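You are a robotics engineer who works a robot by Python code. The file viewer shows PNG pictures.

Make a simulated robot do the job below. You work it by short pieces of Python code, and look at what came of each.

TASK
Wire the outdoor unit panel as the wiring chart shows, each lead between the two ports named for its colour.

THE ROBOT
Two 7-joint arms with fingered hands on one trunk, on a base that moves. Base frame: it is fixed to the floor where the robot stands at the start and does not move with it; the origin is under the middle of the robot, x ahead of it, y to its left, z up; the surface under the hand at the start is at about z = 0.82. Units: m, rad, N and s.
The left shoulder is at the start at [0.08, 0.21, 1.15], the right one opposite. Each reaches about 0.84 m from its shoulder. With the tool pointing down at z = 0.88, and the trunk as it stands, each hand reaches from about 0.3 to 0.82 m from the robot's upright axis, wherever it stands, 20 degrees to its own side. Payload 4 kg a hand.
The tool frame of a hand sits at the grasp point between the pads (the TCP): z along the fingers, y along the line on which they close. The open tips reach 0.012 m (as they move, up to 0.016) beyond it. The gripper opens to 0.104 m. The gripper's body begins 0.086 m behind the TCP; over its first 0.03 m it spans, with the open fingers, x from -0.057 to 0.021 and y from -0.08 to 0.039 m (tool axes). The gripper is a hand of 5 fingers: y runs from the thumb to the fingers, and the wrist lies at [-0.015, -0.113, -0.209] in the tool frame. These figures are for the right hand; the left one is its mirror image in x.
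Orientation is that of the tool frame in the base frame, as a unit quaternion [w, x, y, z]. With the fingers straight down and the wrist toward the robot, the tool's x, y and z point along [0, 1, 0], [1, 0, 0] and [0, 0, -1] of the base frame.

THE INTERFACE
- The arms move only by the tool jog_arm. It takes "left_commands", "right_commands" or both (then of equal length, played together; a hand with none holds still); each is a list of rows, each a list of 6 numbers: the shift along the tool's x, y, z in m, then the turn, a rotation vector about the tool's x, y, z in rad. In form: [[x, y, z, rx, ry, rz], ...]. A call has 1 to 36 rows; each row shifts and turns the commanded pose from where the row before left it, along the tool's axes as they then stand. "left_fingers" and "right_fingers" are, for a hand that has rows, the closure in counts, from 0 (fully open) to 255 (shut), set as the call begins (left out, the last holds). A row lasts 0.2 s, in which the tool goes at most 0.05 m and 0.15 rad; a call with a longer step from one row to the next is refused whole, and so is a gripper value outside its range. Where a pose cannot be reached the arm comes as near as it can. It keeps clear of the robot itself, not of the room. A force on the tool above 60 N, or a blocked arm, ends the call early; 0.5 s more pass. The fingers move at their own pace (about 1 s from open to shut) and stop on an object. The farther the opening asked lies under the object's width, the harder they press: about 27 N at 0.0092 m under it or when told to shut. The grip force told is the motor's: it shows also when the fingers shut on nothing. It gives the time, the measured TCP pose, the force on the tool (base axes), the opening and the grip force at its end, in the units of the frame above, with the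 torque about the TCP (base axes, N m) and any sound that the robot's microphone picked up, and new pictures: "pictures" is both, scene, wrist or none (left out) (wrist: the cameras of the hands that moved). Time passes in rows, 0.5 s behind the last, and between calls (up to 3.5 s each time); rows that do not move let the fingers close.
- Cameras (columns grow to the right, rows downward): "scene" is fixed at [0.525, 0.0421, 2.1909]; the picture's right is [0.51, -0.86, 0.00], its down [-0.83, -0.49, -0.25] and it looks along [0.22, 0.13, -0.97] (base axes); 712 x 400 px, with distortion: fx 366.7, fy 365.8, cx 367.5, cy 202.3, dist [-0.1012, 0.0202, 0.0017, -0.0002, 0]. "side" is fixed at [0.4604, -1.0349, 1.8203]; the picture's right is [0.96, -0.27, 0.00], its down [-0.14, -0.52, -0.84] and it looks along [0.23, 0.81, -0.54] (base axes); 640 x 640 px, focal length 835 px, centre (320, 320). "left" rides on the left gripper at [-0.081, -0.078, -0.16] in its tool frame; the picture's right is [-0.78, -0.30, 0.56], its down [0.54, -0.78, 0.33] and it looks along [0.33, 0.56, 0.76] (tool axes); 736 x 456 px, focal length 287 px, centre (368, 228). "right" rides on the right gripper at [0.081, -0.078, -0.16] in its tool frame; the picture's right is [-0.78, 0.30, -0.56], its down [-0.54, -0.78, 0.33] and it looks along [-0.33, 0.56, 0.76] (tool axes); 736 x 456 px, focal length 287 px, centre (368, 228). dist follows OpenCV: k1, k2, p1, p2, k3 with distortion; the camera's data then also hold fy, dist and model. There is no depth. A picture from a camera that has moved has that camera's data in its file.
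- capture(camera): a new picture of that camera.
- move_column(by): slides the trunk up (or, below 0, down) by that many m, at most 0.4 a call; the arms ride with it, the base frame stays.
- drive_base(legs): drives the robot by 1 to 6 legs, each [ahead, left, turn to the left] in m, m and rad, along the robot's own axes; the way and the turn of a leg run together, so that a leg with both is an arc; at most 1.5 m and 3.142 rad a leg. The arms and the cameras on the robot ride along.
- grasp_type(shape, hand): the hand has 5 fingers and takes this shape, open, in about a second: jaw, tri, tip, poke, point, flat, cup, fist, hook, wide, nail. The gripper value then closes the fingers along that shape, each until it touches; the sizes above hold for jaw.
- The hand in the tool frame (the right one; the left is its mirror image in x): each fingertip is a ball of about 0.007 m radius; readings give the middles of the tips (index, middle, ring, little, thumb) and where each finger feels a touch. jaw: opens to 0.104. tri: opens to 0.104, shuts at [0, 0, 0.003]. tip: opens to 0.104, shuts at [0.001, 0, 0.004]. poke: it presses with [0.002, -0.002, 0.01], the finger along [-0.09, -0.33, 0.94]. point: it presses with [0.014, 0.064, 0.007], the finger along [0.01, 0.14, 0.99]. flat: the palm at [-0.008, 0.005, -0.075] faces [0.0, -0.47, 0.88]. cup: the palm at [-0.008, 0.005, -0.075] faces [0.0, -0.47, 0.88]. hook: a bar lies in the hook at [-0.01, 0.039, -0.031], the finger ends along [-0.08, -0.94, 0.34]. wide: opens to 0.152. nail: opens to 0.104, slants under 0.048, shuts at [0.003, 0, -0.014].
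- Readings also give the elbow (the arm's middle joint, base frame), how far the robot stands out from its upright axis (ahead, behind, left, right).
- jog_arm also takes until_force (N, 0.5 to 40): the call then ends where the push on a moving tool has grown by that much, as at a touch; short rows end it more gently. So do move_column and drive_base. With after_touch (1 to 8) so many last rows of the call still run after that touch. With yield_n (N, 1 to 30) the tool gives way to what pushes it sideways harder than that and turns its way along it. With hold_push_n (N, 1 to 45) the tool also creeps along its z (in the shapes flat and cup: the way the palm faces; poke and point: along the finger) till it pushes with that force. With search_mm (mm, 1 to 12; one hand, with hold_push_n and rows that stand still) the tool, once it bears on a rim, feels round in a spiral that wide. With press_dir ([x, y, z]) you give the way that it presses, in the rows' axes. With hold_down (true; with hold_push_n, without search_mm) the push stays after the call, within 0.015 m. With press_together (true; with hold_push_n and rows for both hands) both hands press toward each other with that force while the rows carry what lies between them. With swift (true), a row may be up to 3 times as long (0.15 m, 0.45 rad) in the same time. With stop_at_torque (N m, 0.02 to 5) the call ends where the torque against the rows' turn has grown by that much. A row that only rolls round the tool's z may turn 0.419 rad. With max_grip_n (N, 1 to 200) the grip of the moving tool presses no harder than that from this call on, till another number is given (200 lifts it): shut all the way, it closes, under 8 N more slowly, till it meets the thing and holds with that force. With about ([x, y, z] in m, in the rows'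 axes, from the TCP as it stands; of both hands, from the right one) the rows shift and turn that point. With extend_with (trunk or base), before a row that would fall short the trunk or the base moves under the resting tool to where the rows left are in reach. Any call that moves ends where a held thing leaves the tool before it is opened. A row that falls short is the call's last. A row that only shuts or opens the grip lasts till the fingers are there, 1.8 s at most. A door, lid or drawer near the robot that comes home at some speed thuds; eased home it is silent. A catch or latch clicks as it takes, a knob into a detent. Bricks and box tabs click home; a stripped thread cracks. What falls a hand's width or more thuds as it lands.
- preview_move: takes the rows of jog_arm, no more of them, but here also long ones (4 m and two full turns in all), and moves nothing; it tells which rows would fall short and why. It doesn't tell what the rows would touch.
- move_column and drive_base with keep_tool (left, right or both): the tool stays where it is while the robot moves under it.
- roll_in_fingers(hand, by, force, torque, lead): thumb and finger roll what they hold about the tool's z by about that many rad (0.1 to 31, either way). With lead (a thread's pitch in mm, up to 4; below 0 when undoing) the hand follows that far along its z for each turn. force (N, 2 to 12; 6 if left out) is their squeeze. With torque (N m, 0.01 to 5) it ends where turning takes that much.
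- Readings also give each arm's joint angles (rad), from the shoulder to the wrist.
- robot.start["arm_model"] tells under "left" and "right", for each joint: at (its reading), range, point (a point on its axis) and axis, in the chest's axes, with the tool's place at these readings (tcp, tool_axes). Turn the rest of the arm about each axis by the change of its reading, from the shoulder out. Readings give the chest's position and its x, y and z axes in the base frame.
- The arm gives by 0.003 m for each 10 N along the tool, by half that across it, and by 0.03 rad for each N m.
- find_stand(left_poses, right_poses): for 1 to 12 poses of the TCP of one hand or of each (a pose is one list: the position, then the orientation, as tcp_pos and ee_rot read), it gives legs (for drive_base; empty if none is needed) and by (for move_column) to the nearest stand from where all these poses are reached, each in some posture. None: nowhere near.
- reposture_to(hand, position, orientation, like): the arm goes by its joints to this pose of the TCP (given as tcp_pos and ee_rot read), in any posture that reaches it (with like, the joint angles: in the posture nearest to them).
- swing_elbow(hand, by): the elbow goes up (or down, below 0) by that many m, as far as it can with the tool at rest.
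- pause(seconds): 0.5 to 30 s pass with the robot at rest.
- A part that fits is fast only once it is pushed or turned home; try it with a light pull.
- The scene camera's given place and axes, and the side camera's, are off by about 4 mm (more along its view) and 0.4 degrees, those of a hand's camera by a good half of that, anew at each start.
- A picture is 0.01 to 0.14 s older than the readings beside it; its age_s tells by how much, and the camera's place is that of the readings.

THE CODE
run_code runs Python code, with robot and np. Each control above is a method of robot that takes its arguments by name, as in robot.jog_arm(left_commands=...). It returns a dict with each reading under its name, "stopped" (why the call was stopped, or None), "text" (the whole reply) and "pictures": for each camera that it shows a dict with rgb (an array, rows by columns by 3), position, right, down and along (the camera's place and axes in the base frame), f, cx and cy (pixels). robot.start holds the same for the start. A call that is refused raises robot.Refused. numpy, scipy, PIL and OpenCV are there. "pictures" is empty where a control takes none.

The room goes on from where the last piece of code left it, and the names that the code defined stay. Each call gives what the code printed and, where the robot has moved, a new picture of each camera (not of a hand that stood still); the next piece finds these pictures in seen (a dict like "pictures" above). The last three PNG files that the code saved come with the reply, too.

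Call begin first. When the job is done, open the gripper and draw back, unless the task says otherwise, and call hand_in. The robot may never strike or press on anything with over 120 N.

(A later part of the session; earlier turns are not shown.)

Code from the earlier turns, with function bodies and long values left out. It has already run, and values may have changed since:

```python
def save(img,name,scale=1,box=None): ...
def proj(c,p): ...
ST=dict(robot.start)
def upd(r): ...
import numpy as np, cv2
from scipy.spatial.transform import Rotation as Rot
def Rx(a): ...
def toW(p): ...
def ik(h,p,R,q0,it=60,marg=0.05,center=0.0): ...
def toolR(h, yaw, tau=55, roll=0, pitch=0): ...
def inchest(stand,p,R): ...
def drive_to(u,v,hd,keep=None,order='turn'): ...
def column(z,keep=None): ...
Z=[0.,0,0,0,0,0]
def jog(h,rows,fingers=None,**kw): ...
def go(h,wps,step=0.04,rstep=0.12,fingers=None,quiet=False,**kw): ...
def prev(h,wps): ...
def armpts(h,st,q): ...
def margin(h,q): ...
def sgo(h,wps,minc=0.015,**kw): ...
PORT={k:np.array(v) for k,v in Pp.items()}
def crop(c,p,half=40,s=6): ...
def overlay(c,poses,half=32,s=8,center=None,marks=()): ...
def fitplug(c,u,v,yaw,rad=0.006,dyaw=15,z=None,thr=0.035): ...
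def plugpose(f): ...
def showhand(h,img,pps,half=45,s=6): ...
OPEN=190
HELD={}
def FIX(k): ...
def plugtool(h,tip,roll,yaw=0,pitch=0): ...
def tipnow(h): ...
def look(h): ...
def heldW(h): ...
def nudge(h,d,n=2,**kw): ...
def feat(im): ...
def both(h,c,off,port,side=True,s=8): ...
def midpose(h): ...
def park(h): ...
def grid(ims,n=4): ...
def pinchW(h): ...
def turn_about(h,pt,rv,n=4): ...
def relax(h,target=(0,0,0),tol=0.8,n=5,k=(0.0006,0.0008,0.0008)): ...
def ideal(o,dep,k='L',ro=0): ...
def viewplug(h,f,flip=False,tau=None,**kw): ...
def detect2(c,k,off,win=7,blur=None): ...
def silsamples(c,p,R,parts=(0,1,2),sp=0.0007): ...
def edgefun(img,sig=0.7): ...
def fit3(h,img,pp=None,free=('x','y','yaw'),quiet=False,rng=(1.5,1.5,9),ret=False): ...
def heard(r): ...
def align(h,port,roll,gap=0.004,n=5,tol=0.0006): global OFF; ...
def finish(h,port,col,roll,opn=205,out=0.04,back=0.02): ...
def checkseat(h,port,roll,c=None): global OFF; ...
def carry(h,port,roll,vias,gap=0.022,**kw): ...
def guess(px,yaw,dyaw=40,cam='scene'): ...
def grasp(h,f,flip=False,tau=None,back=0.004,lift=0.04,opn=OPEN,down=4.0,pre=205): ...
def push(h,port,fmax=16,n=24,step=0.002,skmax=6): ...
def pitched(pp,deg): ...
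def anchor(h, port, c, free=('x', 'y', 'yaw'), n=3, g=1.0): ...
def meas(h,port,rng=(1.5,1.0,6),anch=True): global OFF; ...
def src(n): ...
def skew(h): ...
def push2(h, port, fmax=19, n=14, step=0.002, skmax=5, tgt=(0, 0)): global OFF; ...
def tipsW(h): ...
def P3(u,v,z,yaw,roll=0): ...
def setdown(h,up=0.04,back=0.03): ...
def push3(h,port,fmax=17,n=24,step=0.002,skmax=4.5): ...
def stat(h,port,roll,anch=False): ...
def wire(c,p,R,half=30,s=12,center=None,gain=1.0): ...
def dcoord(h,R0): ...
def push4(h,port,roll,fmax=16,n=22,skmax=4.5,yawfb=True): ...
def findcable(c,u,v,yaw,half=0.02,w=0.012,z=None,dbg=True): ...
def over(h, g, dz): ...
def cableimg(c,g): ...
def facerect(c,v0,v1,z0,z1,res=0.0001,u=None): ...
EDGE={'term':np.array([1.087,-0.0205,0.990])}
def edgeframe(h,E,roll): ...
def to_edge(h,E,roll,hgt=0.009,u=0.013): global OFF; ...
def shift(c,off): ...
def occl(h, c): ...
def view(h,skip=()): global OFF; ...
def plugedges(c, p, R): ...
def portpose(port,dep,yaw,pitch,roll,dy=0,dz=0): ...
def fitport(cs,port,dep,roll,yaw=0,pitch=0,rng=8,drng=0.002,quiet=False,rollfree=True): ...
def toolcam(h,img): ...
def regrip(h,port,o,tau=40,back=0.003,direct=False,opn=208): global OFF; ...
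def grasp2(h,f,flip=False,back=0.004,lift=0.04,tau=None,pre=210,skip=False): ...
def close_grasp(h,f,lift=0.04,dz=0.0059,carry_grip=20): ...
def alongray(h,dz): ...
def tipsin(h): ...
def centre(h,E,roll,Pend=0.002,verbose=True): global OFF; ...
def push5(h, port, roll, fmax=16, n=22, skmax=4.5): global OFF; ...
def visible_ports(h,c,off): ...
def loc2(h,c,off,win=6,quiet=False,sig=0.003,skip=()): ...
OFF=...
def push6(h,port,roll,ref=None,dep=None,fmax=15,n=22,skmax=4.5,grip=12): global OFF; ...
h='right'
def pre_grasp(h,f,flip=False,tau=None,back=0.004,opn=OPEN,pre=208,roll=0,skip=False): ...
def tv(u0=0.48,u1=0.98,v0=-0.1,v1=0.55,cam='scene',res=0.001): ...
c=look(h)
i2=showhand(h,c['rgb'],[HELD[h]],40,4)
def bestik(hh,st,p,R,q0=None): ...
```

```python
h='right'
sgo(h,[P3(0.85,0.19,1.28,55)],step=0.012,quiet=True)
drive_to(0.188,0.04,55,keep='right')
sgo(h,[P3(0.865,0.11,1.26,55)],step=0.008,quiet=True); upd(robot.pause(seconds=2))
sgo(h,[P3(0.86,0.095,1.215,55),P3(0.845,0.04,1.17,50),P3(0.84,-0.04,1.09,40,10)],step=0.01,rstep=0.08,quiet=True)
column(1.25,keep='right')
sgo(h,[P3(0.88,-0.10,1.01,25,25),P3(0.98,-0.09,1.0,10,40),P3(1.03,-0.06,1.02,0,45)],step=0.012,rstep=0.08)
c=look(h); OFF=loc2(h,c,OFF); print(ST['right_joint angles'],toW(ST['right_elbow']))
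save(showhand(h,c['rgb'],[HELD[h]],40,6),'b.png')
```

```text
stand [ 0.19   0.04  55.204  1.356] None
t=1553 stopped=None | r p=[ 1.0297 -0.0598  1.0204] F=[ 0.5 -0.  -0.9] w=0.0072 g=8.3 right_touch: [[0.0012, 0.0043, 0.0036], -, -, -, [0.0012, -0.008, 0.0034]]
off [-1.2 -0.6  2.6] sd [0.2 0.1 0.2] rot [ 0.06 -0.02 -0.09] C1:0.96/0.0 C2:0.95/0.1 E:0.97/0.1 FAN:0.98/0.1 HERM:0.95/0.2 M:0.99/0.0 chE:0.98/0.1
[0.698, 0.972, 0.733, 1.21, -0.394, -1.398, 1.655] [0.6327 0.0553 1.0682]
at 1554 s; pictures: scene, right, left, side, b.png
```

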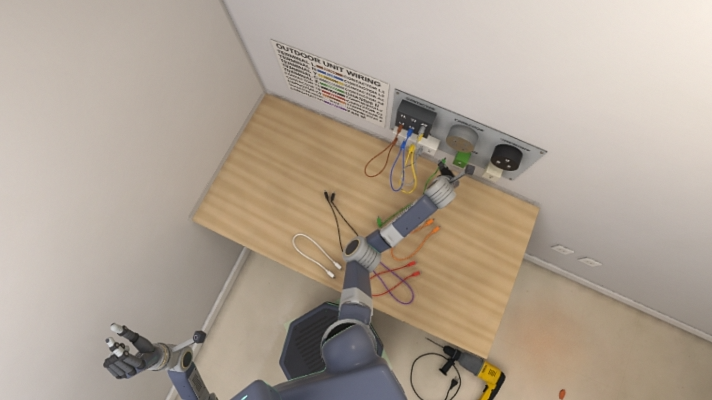

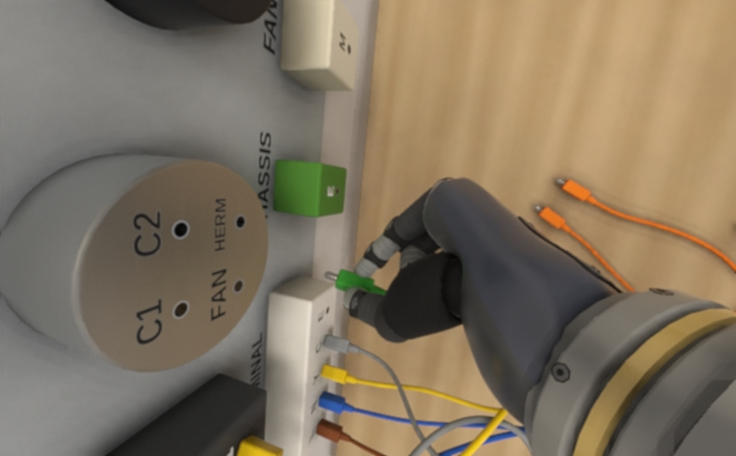

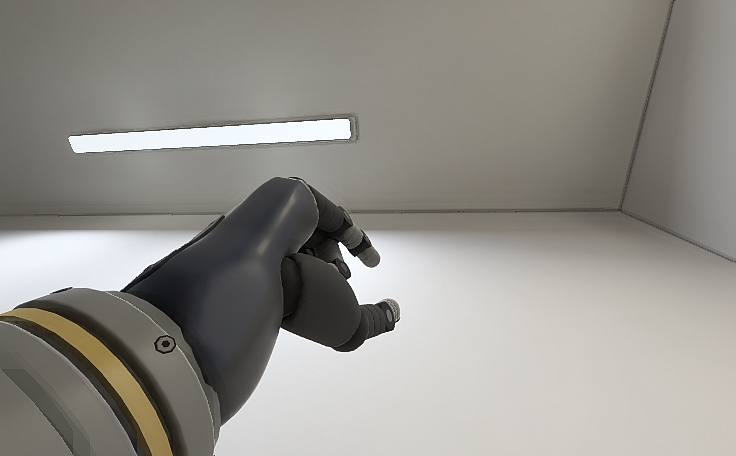

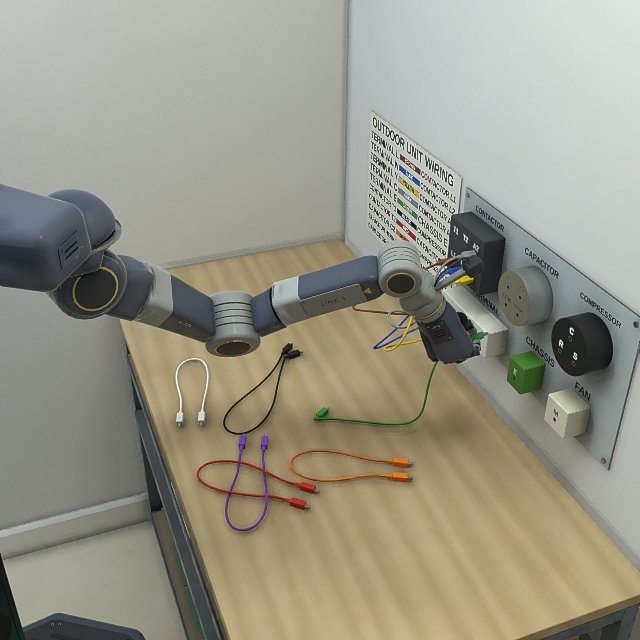

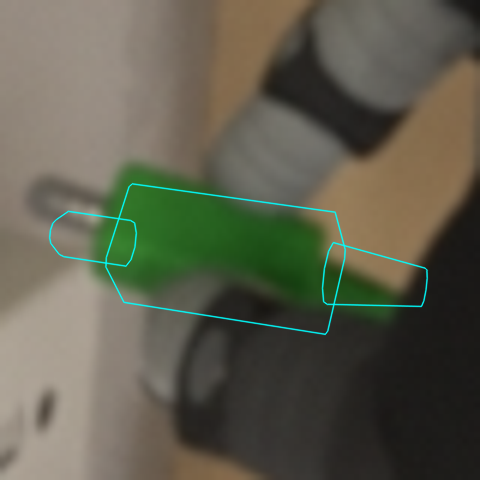

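```python
sgo(h,[P3(0.99,-0.07,0.98,10,30),P3(0.97,-0.08,0.90,15,5)],step=0.015,rstep=0.08,quiet=True)
sgo(h,[P3(0.97,-0.08,0.85,15,0)],step=0.012,rstep=0.08,minc=0.005,fingers=255,max_grip_n=8); print(toW(ST['right_elbow']))
setdown(h,up=0.05,back=0.055); jog(h,[Z]*2,fingers=OPEN)
c=look(h); f=tuple(float(x) for x in fitplug(c,0.975,-0.079,15,rad=0.006,dyaw=20)); print(f)
save(overlay(c,[plugpose(f)],40,6),'b.png')
```

```text
t=1559 stopped=None | r p=[ 0.9707 -0.0805  0.8501] F=[ 0.4 -0.  -0.3] w=0.0079 g=4.1 right_touch: [[0.0011, 0.0041, 0.0039], -, -, -, [0.0008, -0.0075, 0.0038]]
[0.4913 0.0342 0.9683]
(0.9712974485758761, -0.08042509327798494, 14.56138588570868)
at 1568 s; pictures: scene, right, side, b.png
```

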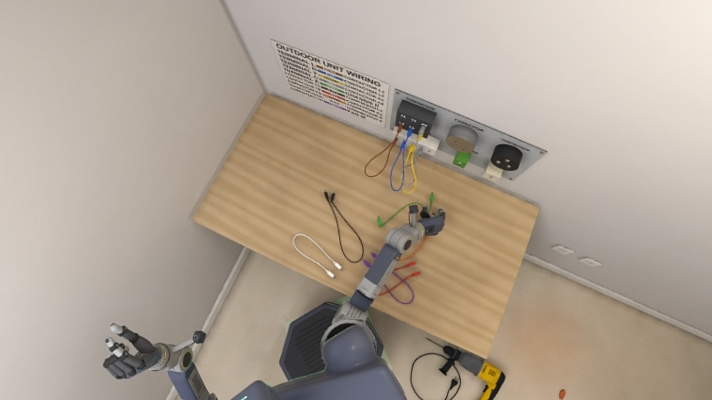

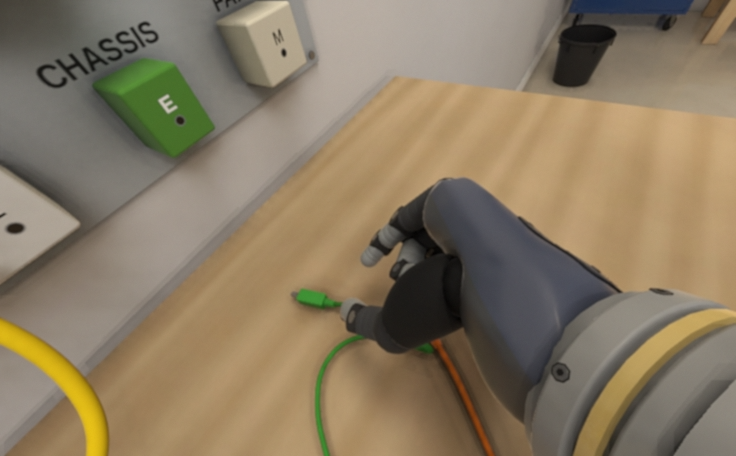

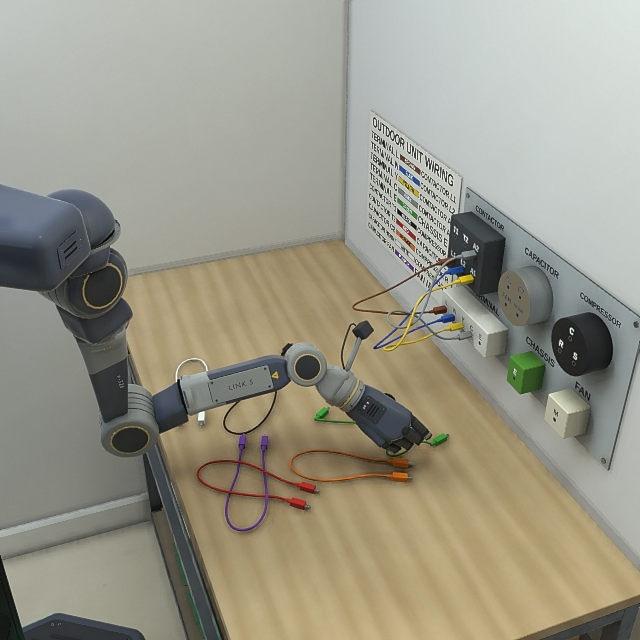

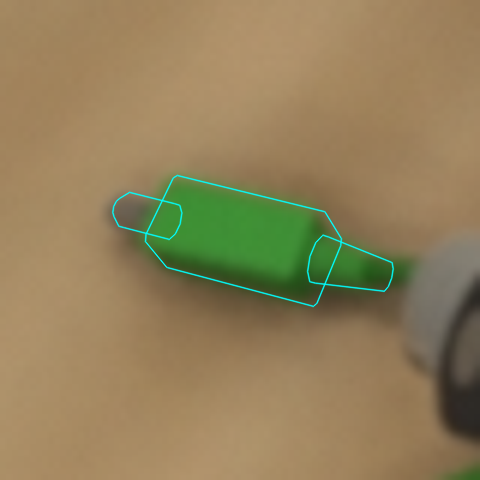

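```python
lib='''
def grasp2(h,f,flip=False,back=0.005,lift=0.04,tau=None,pre=208,skip=False,carry_grip=24):
    pre_grasp(h,f,flip,tau,back,pre=pre,skip=skip)
    return close_grasp(h,f,lift,carry_grip=carry_grip)
'''
open('lib39.py','a').write(lib); exec(lib)
save(grasp2(h,f),'a.png')
sgo(h,[P3(0.98,-0.08,0.94,10,15),plugtool(h,(1.05,-0.06,1.01),45)],step=0.015,rstep=0.08,quiet=True)
save(centre(h,EDGE['term'],45),'b.png')
```

```text
touch 1.1/1.0N 0.8/1.7N {0: [3.0, -1.0, -10.0], 4: [2.0, 2.0, -10.0]} tips z [8.2 8.9]
inhand fit {'x': 4.0, 'y': 1.3, 'yaw': 6.3}
fit3 {'x': 1.9, 'y': 0.4, 'yaw': -1.0} score 0.89 n=57
fit3 {'x': -2.0, 'y': 1.3, 'yaw': 1.8} score 0.95 n=70
e -0.6 F [-0.5  0.2  2.1] g 11 tips in plug frame mm [[-8.0, -10.2, 2.7], [-8.1, 11.7, 1.9]]
 over edge [12.1 -1.  11.2] [0.1 0. ]
 over edge [13.7  0.1  9.2] [0.1 0. ]
['0.1/9.2/0.0N', '0.7/7.5/-0.1N', '0.7/6.1/-0.1N', '0.5/5.7/0.2N', '-0.0/5.4/1.9N', '0.2/4.6/3.0N', '-0.7/5.0/3.5N', '-1.1/4.6/4.8N', '-0.9/4.7/4.9N', '-1.0/4.7/5.3N', '-1.0/4.6/4.6N', '-0.8/4.4/6.1N', '-0.8/4.3/6.8N', '-1.1/4.0/7.0N', '-1.1/3.6/8.1N']
Traceback (most recent call last):
  File "code170", line 9, in <module>
    save(centre(h,EDGE['term'],45),'b.png')
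         ~~~~~~^^^^^^^^^^^^^^^^^^^
Exception: edge force
at 1612 s; pictures: scene, right, side, a.png
```

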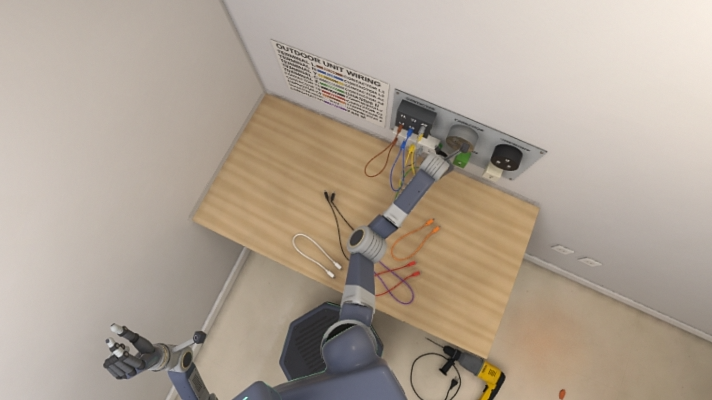

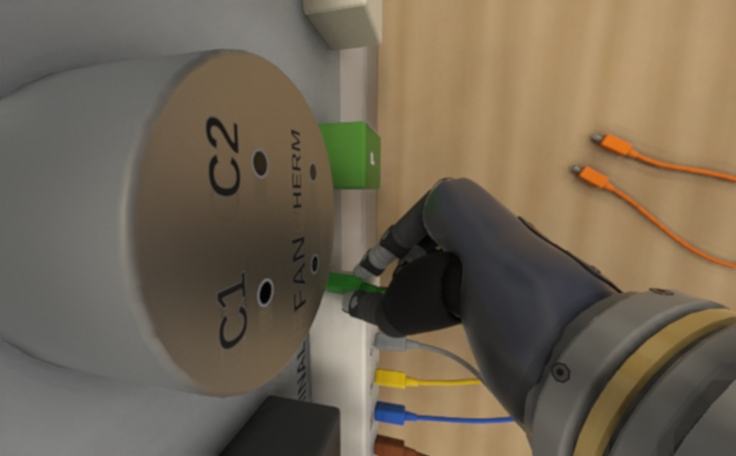

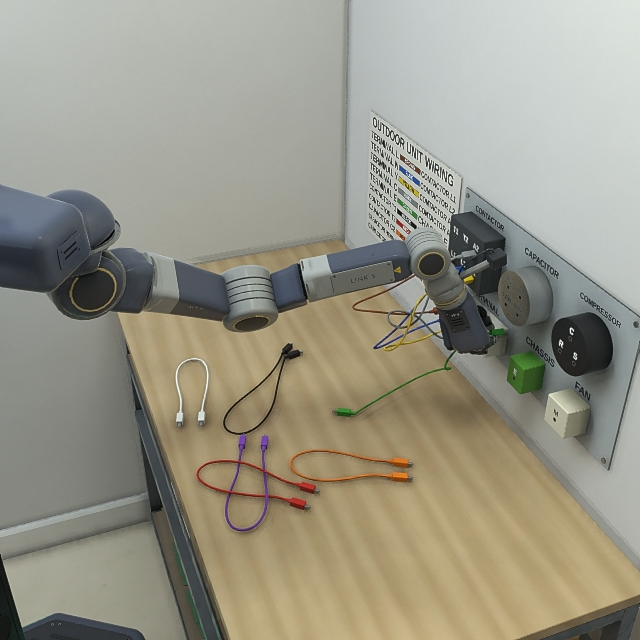

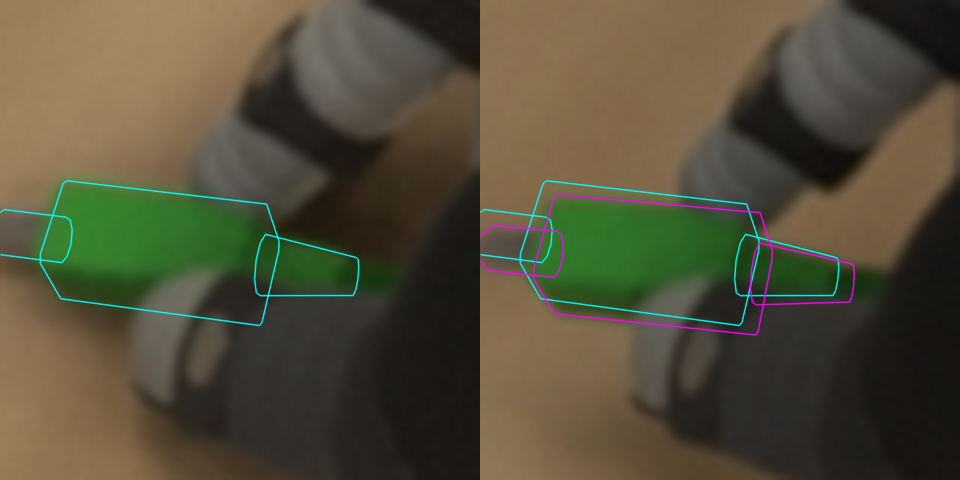

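```python
Q=Rx(np.radians(45)); E=EDGE['term']
c=look(h); OFF=loc2(h,c,OFF); P,T,ax=edgeframe(h,E,45); print(P*1000,T*1000,toW(ST['right_mean force'])@Q,ST['right_gripper_force'],ST['right_touch'],ST['right_fingertips'],ST['right_wrist_torque'] if 'right_wrist_torque' in ST else [k for k in ST])
a=wire(c,*heldW(h),half=40,s=7,gain=1.3)
s=FIX('side'); save(np.hstack([a,crop(s,E,40,7)[0]]),'b.png')
```

```text
off [-1.9 -2.   1.3] sd [0.2 0.1 0.2] rot [ 0.   -0.01 -0.28] C1:0.76/0.2 C2:0.86/0.1 FAN:0.88/0.0 HERM:0.81/0.5 N:0.84/2.0 Y:0.83/0.0 chE:0.94/0.2
[12.2695 -1.0747  3.5134] [[  4.3622 -10.2642   6.702 ]
 [  5.5475  11.5727   5.9865]] [-0.0895 -0.3189  8.2102] 2.6 [[0.0014, 0.0027, 0.0052], None, None, None, [0.0011, -0.0093, 0.0046]] [[0.0015, 0.0069, 0.0053], [-0.0088, -0.0029, -0.0532], [-0.0248, -0.0056, -0.0604], [-0.036, -0.0066, -0.0665], [-0.0002, -0.0149, 0.0045]] ['stopped', 'text', 'clock', 'left_tcp_pos', 'left_ee_rot', 'left_wrist_force', 'left_torque', 'left_gripper_width', 'left_gripper_force', 'left_shape', 'left_fingertips', 'left_joint angles', 'left_elbow', 'right_tcp_pos', 'right_ee_rot', 'right_wrist_force', 'right_torque', 'right_gripper_width', 'right_gripper_force', 'right_shape', 'right_fingertips', 'right_joint angles', 'right_elbow', 'trunk travel left (down, up)', 'robot x, y, heading', 'stands out', 'chest position', 'chest axes', 'pictures', 'arm_model', 'left_mean force', 'right_mean force', "left joints allow a turn about the tool's z of", "right joints allow a turn about the tool's z of", 'taken', 'left hand out of reach, approached as far as the arm can', 'right hand out of reach, approached as far as the arm can', 'left_touch', 'stopped in row 6 (left hand)', 'stopped in row 10 (left hand)', 'stopped in row 8 (left hand)', 'stopped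 in row 11 (left hand)', 'the left tool went since the first touch', 'heard', 'right_touch', 'stopped in row 11 (right hand)', 'stopped in row 10 (right hand)', 'stopped in row 9 (right hand)', 'stopped in row 9 (left hand)', 'stopped in row 14 (left hand)', 'stopped in row 12 (left hand)', 'stopped in row 13 (left hand)', 'stopped in row 5 (left hand)', 'stopped in row 6 (right hand)', 'stopped in row 20 (right hand)']
at 1613 s; pictures: scene, side, b.png
```

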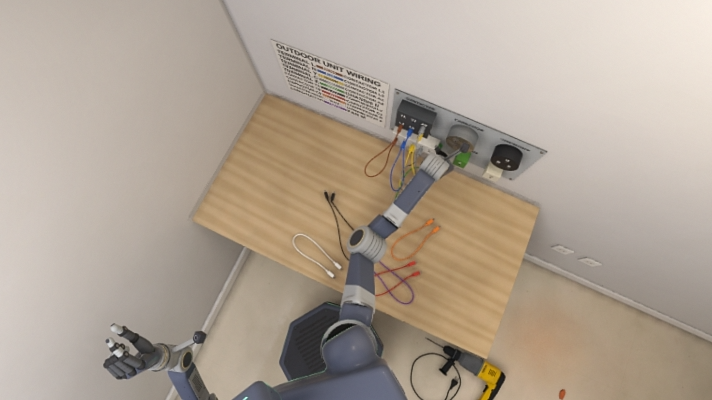

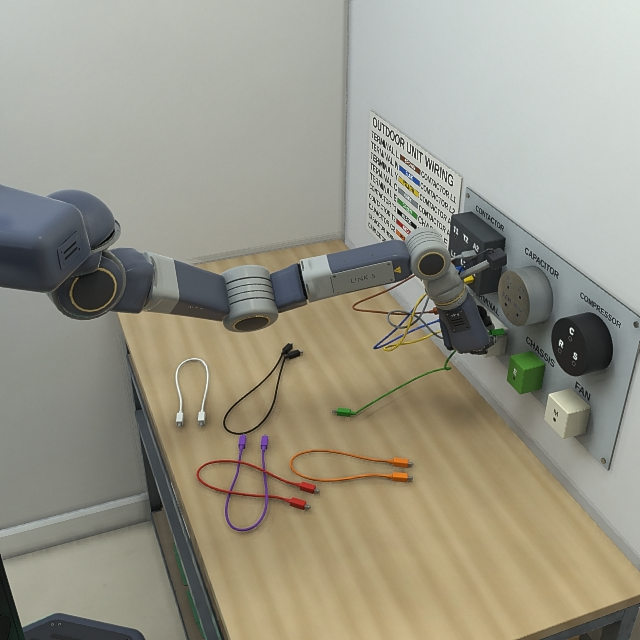

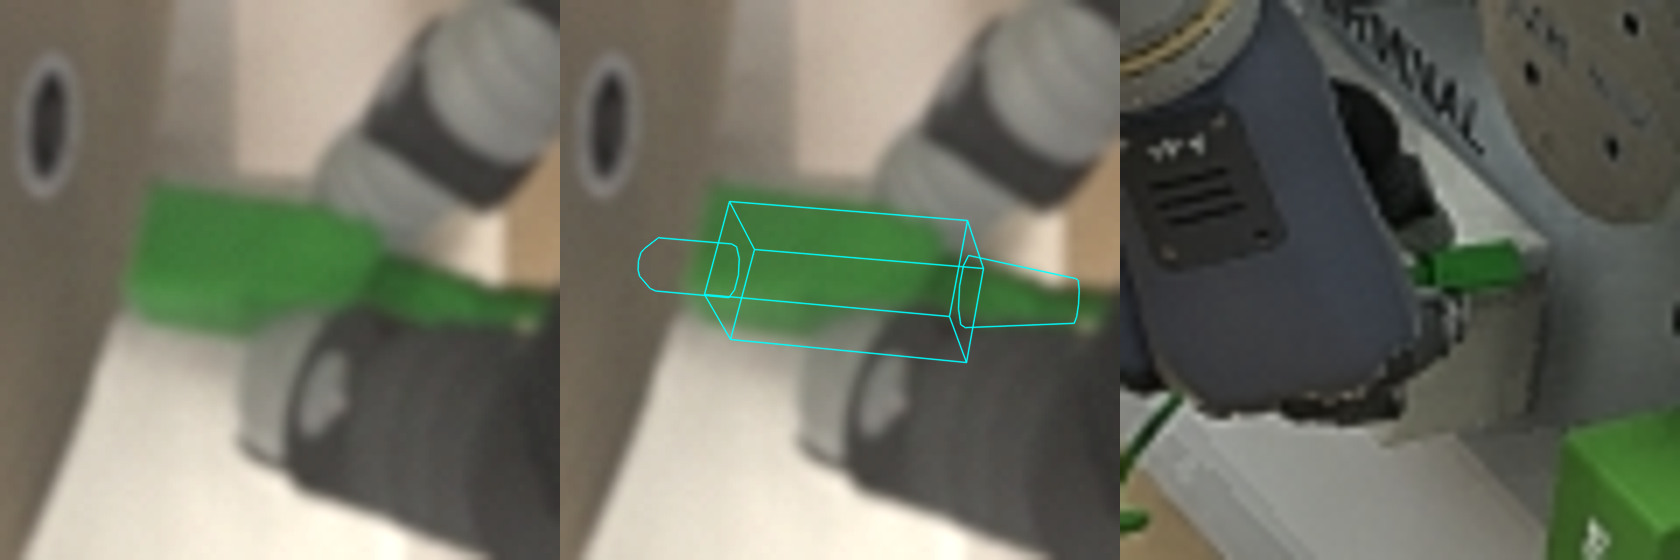

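```python
ims=[]
nudge(h,Q@[0,0,0.003],3)
for i in range(6):
    r=nudge(h,[0.0025,0,0],4)
    c=look(h); OFF=loc2(h,c,OFF,quiet=True); P,T,ax=edgeframe(h,E,45); F=toW(ST['right_mean force'])@Q
    print((T.mean(0)*1000).round(1),F.round(1),ST['right_gripper_force'])
    ims.append(overlay(c,[heldW(h)],36,4))
    if F[0]<-6 or T[:,0].mean()>0.0165: break
save(grid(ims,3),'b.png')
```

```text
[6.7 0.8 7.1] [-1.9 -0.2  4.7] 2.6
[9.  0.6 7. ] [-1.2  0.2  3.8] 2.5
[10.4  0.7  6.8] [-1.7 -0.1  4.1] 2.9
[12.7  0.8  6.4] [-2.   0.   4.1] 2.6
[13.7  1.   6.3] [-4.1  0.1  3. ] 2.6
[15.   1.1  6. ] [-6.5  0.   3.8] 3.0
at 1623 s; pictures: scene, right, side, b.png
```

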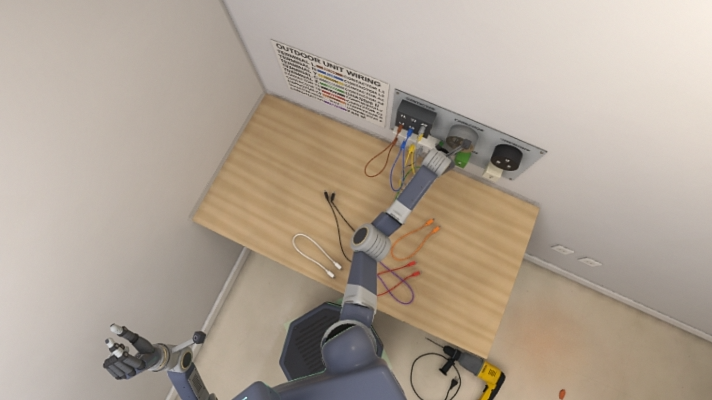

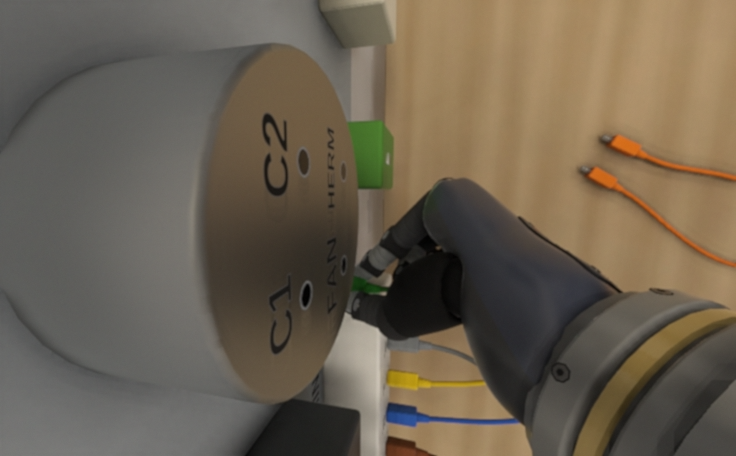

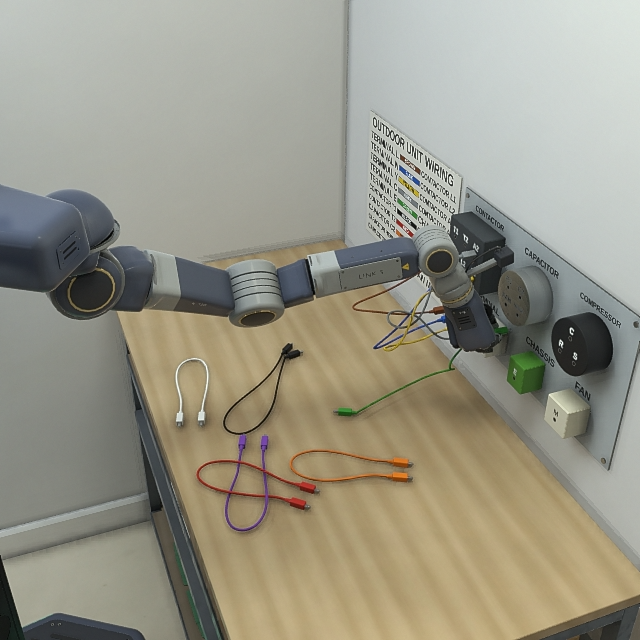

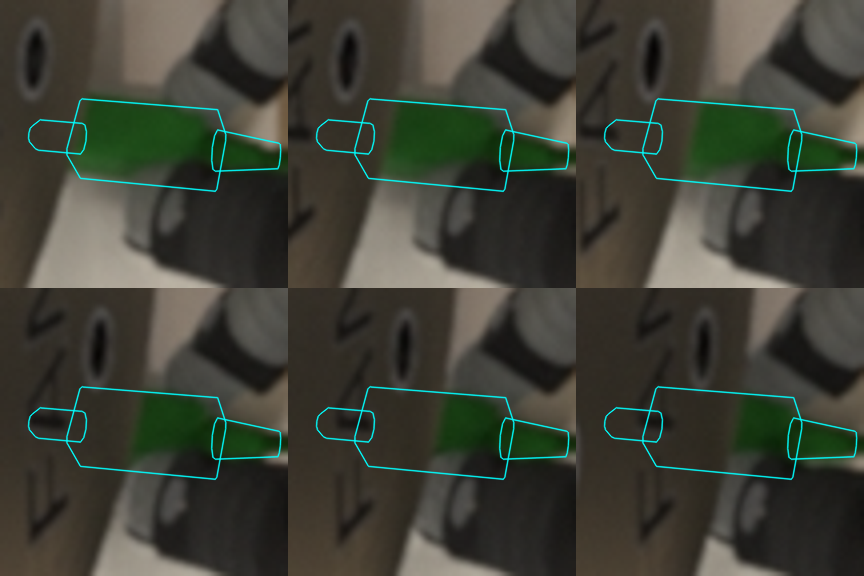

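```python
nudge(h,Q@[0,0,0.0012],2)
for i in range(5):
    r=jog(h,[Z]*5,fingers=255,max_grip_n=1.8)
    c=look(h); OFF=loc2(h,c,OFF,quiet=True); P,T,ax=edgeframe(h,E,45); F=toW(ST['right_mean force'])@Q
    print((T.mean(0)*1000).round(1),F.round(1),ST['right_gripper_force'])
    if T[:,0].mean()>0.0172 or T[:,2].mean()<0.0048: break
    if F[0]>-5: nudge(h,[0.001,0,0],2)
jog(h,[Z]*2,fingers=255,max_grip_n=8)
nudge(h,Q@[-0.004,0,0.003],3); jog(h,[Z]*3,fingers=255,max_grip_n=24); nudge(h,Q@[-0.004,0,0.008],3); nudge(h,[-0.055,0,0],8)
# plug centre at the plate: 21 mm in, 5.6 mm over the edge
pp,Rp=HELD[h]; m=np.mean([ST[h+'_fingertips'][i] for i in(0,4)],0); Tm=T.mean(0)
HELD[h]=(m+Rp@[0.021-Tm[0],-0.0006,0.0053-Tm[2]],Rp)
c=look(h); HELD[h]=fit3(h,c['rgb']); HELD[h]=fit3(h,c['rgb']); print(tipsin(h))
save(wire(c,*heldW(h),half=36,s=8,gain=1.3),'b.png')
```

```text
[15.   1.2  6.1] [-6.9 -0.8  3.2] 2.1
[15.   1.2  6.1] [-6.5 -0.7  3.2] 1.6
[15.   1.2  6.1] [-6.5 -0.7  3.2] 1.8
[14.9  1.   6. ] [-6.6 -1.1  2.7] 1.0
[15.   1.2  6.1] [-6.4 -0.8  3.5] 1.9
fit3 {'x': 1.8, 'y': 0.0, 'yaw': -1.0} score 1.00 n=62
fit3 {'x': 0.0, 'y': 0.0, 'yaw': 0.0} score 1.00 n=66
[[-8.0, -10.1, 1.0], [-7.8, 11.0, 0.6]]
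at 1638 s; pictures: scene, right, side, b.png
```

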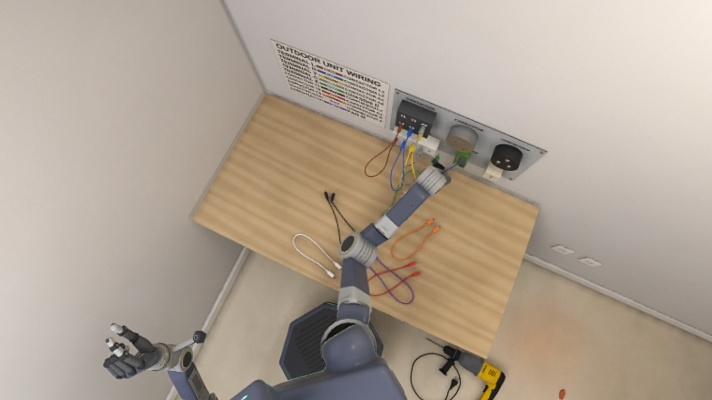

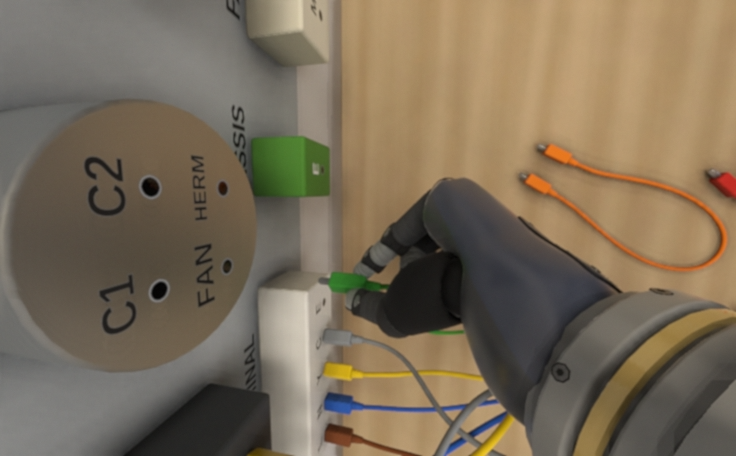

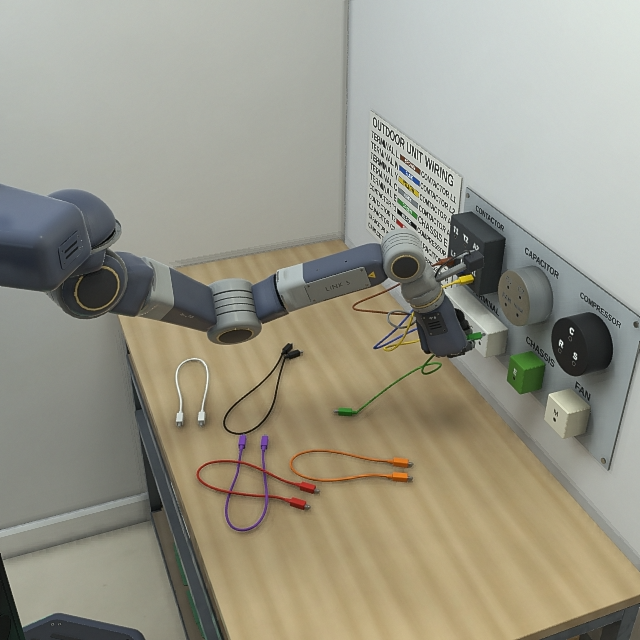

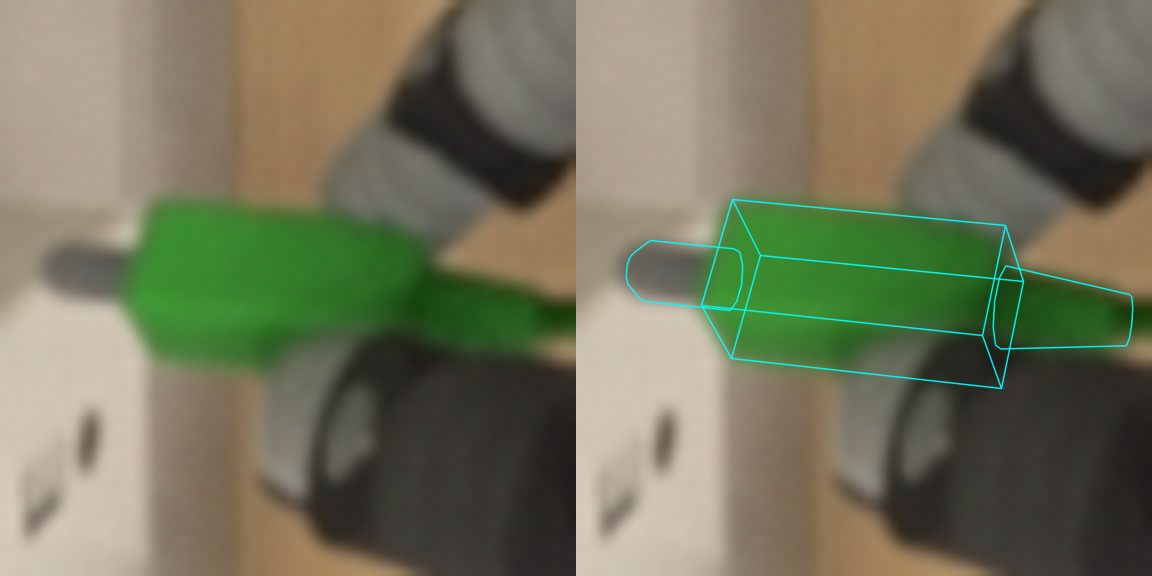

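```python
sgo(h,[P3(1.0,-0.12,0.99,10,30),P3(0.93,-0.22,0.96,20,10),P3(0.90,-0.30,0.94,30,0)],step=0.015,rstep=0.08,quiet=True)
a=tv(0.7,1.1,-0.4,0.2,'side')
sgo(h,[P3(0.89,-0.345,0.93,30,0)],step=0.008,quiet=True)
c=look(h); save(showhand(h,c['rgb'],[HELD[h]],40,6),'b.png')
save(np.hstack([a,tv(0.7,1.1,-0.4,0.2,'scene')]),'a.png')
```

```text
at 1646 s; pictures: scene, right, side, b.png, a.png
```

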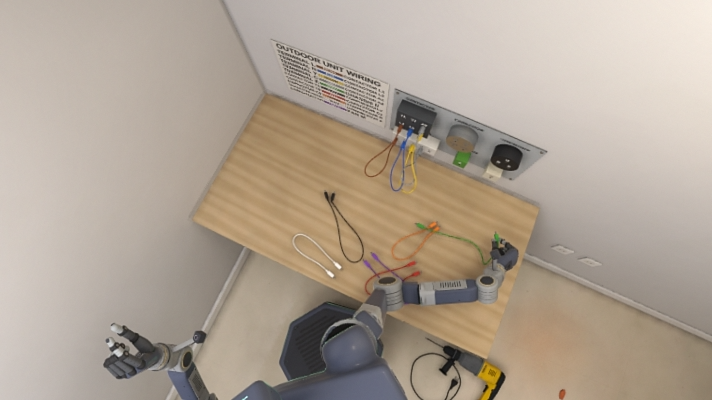

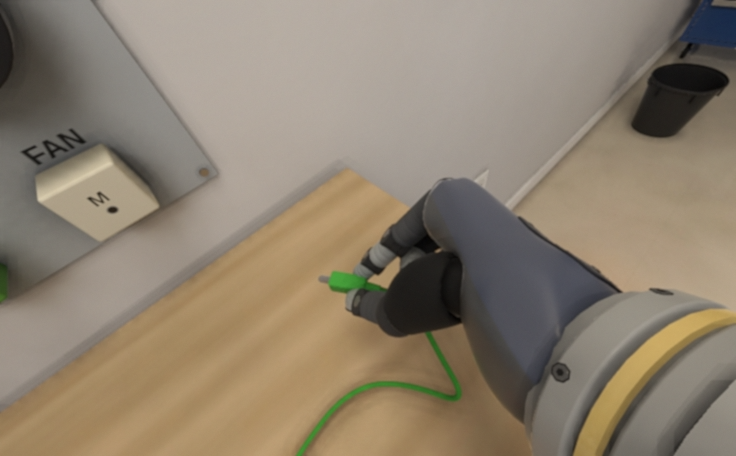

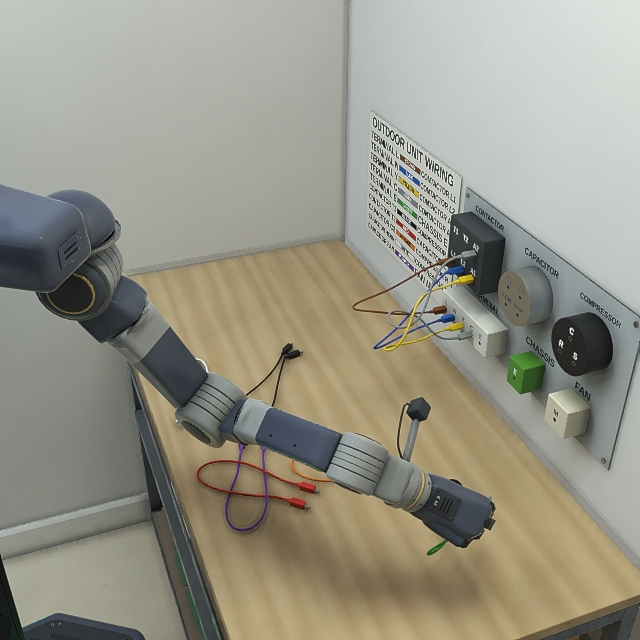

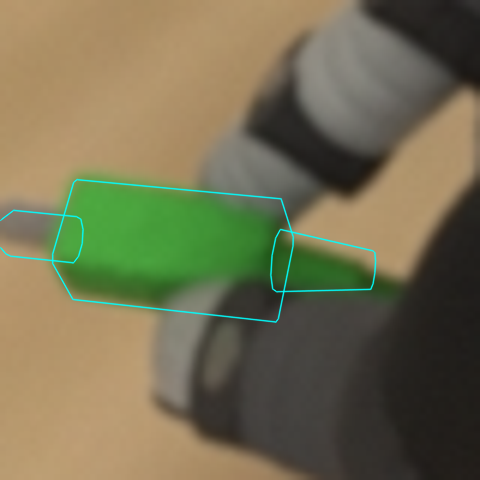

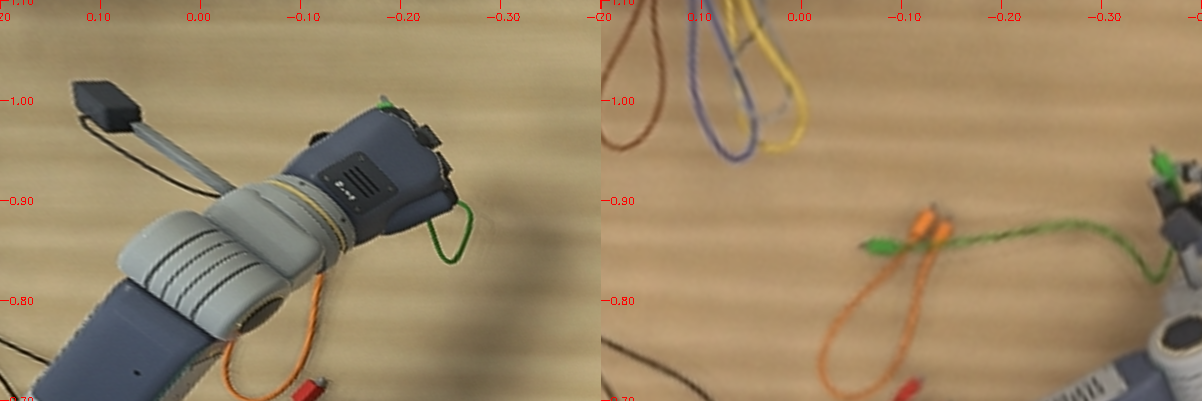

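```python
lib='''
def align2(h,port,roll,gap=0.004,n=5,tol=0.0005,nfit=2):
    # fit the plug in the hand on a few pictures, then keep that fit while steering
    global OFF
    P=[];A=[]
    for k in range(nfit):
        c=look(h); OFF=loc2(h,c,OFF,quiet=k>0); q=fit3(h,c['rgb'],quiet=True); P.append(q[0]); A.append(q[1])
        if k<nfit-1: p,R=plugtool(h,PORT[port]+OFF-[gap+0.007,0,0],roll); go(h,[(p,R)],step=0.005,rstep=0.03,quiet=True)
    A0=HELD[h]; HELD[h]=(np.mean(P,0),Rot.from_matrix(np.array(A)).mean().as_matrix())
    print(' fits differ by %.1f deg, moved %.1f deg'%(np.degrees(np.linalg.norm(A[0][:,0]-A[-1][:,0])),np.degrees(np.linalg.norm(A0[1][:,0]-HELD[h][1][:,0]))),tipsin(h))
    go(h,[plugtool(h,PORT[port]+OFF-[gap,0,0],roll)],step=0.005,rstep=0.03,quiet=True)
    for it in range(n):
        c=look(h); OFF=loc2(h,c,OFF,quiet=True,skip=(port,)); t,a=tipnow(h); d=t-PORT[port]-OFF; ang=np.degrees(np.hypot(a[1],a[2])); print(' align',(d*1000).round(1),'ang %.1f'%ang)
        if np.hypot(d[1],d[2])<tol+0.0001*it and abs(d[0]+gap)<0.002: break
        nudge(h,-(d+[gap,0,0])*0.8,2)
    return wire(shift(c,OFF),heldW(h)[0]-OFF,heldW(h)[1],half=36,s=7,gain=1.2,center=PORT[port]-[0.018,0,0])
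def carry(h,port,roll,vias,gap=0.022,**kw):
    w=[plugtool(h,v[0],v[1],yaw=v[2]) for v in vias]+[plugtool(h,PORT[port]+OFF-[gap,0,0],roll)]
    t=prev(h,w+[(w[-1][0]+[gap+0.022,0,0],w[-1][1])])['text']
    if not t.startswith('every'): raise Exception(t.split(chr(10))[0])
    sgo(h,w,step=0.015,rstep=0.08,minc=0.01,quiet=True,**kw); print(' q',ST[h+'_joint angles'],'elbow',toW(ST[h+'_elbow']).round(2))
'''
open('lib40.py','w').write(lib); exec(lib)
port='E'; roll=48
carry(h,port,roll,[((0.96,-0.2,0.97),15,20),((1.04,-0.08,0.97),42,5),((1.06,-0.035,0.96),48,0)])
save(align2(h,port,roll),'b.png'); save(tv(0.7,1.1,-0.4,0.2,'side'),'a.png')
```

```text
q [0.564, 0.922, 0.794, 1.129, -0.482, -1.319, 1.861] elbow [0.61 0.09 1.06]
off [-2.3 -2.7  1.3] sd [0.2 0.2 0.1] rot [ 0.05 -0.07  0.02] C:0.85/0.2 E:0.98/0.2 FAN:0.95/0.0 N:0.87/0.3 chE:0.98/0.1
 fits differ by 0.8 deg, moved 3.4 deg [[-8.6, -9.6, 0.5], [-8.5, 11.4, 0.6]]
 align [-4.5 -0.5 -0.1] ang 0.4
at 1655 s; pictures: scene, right, side, b.png, a.png
```

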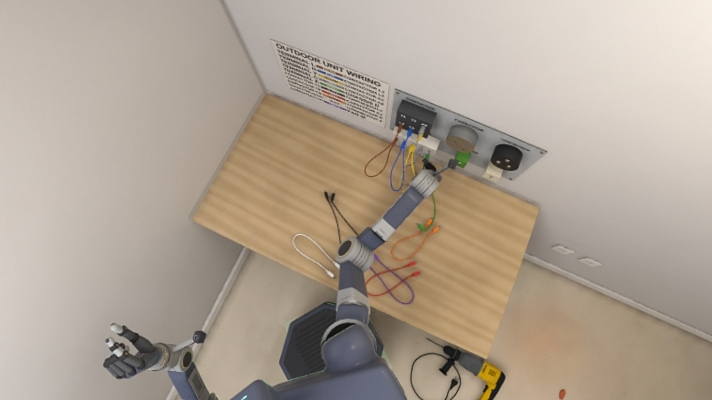

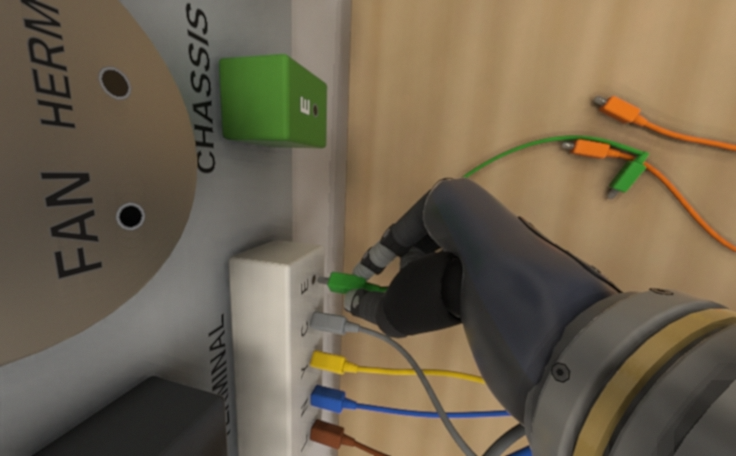

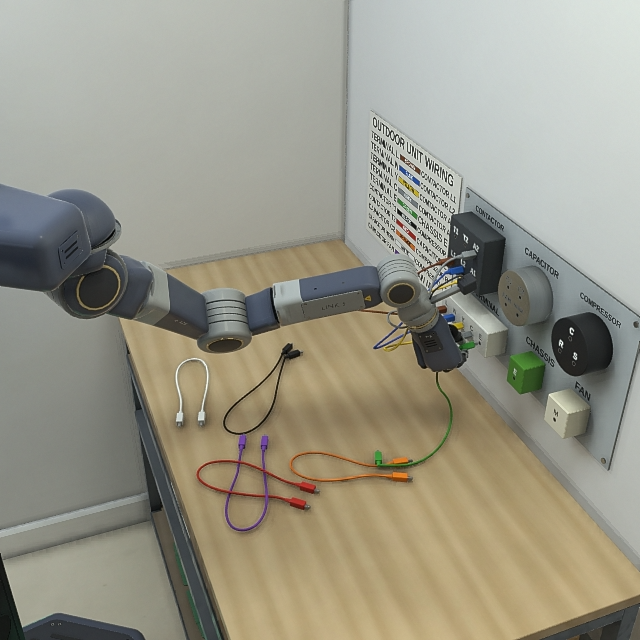

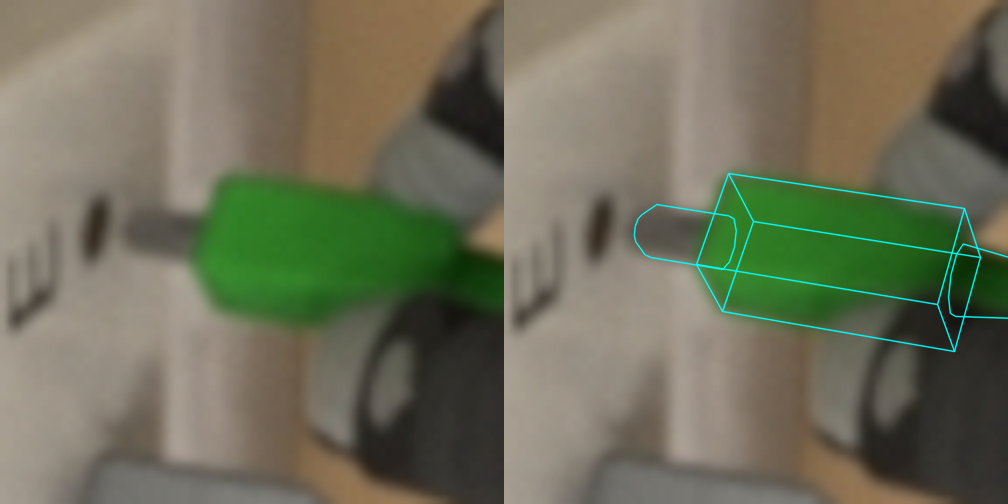

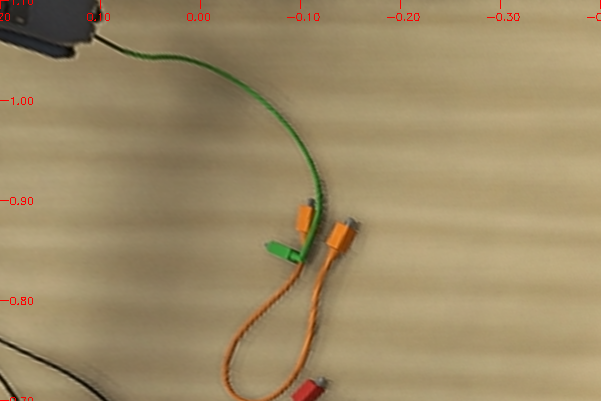

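```python
def sideavg(n=4):
    cs=[FIX('side') for i in range(n)]; s=dict(cs[0]); s['rgb']=np.mean([k['rgb'] for k in cs],0).astype(np.uint8); return s
s=sideavg(); p,R=heldW(h)
def wire2(s,p,R,port,half=18,sc=20):
    im=wire(s,p,R,half=half,s=sc,center=PORT[port]-[0.016,0,0],gain=1.3); return im
im=wire2(s,p-OFF,R,port)
print([ (k,proj(s,PORT[k]).round(2)) for k in ('E','chE')])
save(np.hstack([im,overlay(s,[ideal(0,0.0085,'C',40)],18,20,center=PORT[port]-[0.016,0,0],marks=[PORT['E']])]),'b.png')
```

```text
[('E', array([479.29, 342.74])), ('chE', array([513.75, 377.81]))]
at 1655 s; pictures: none, as the robot has not moved
```

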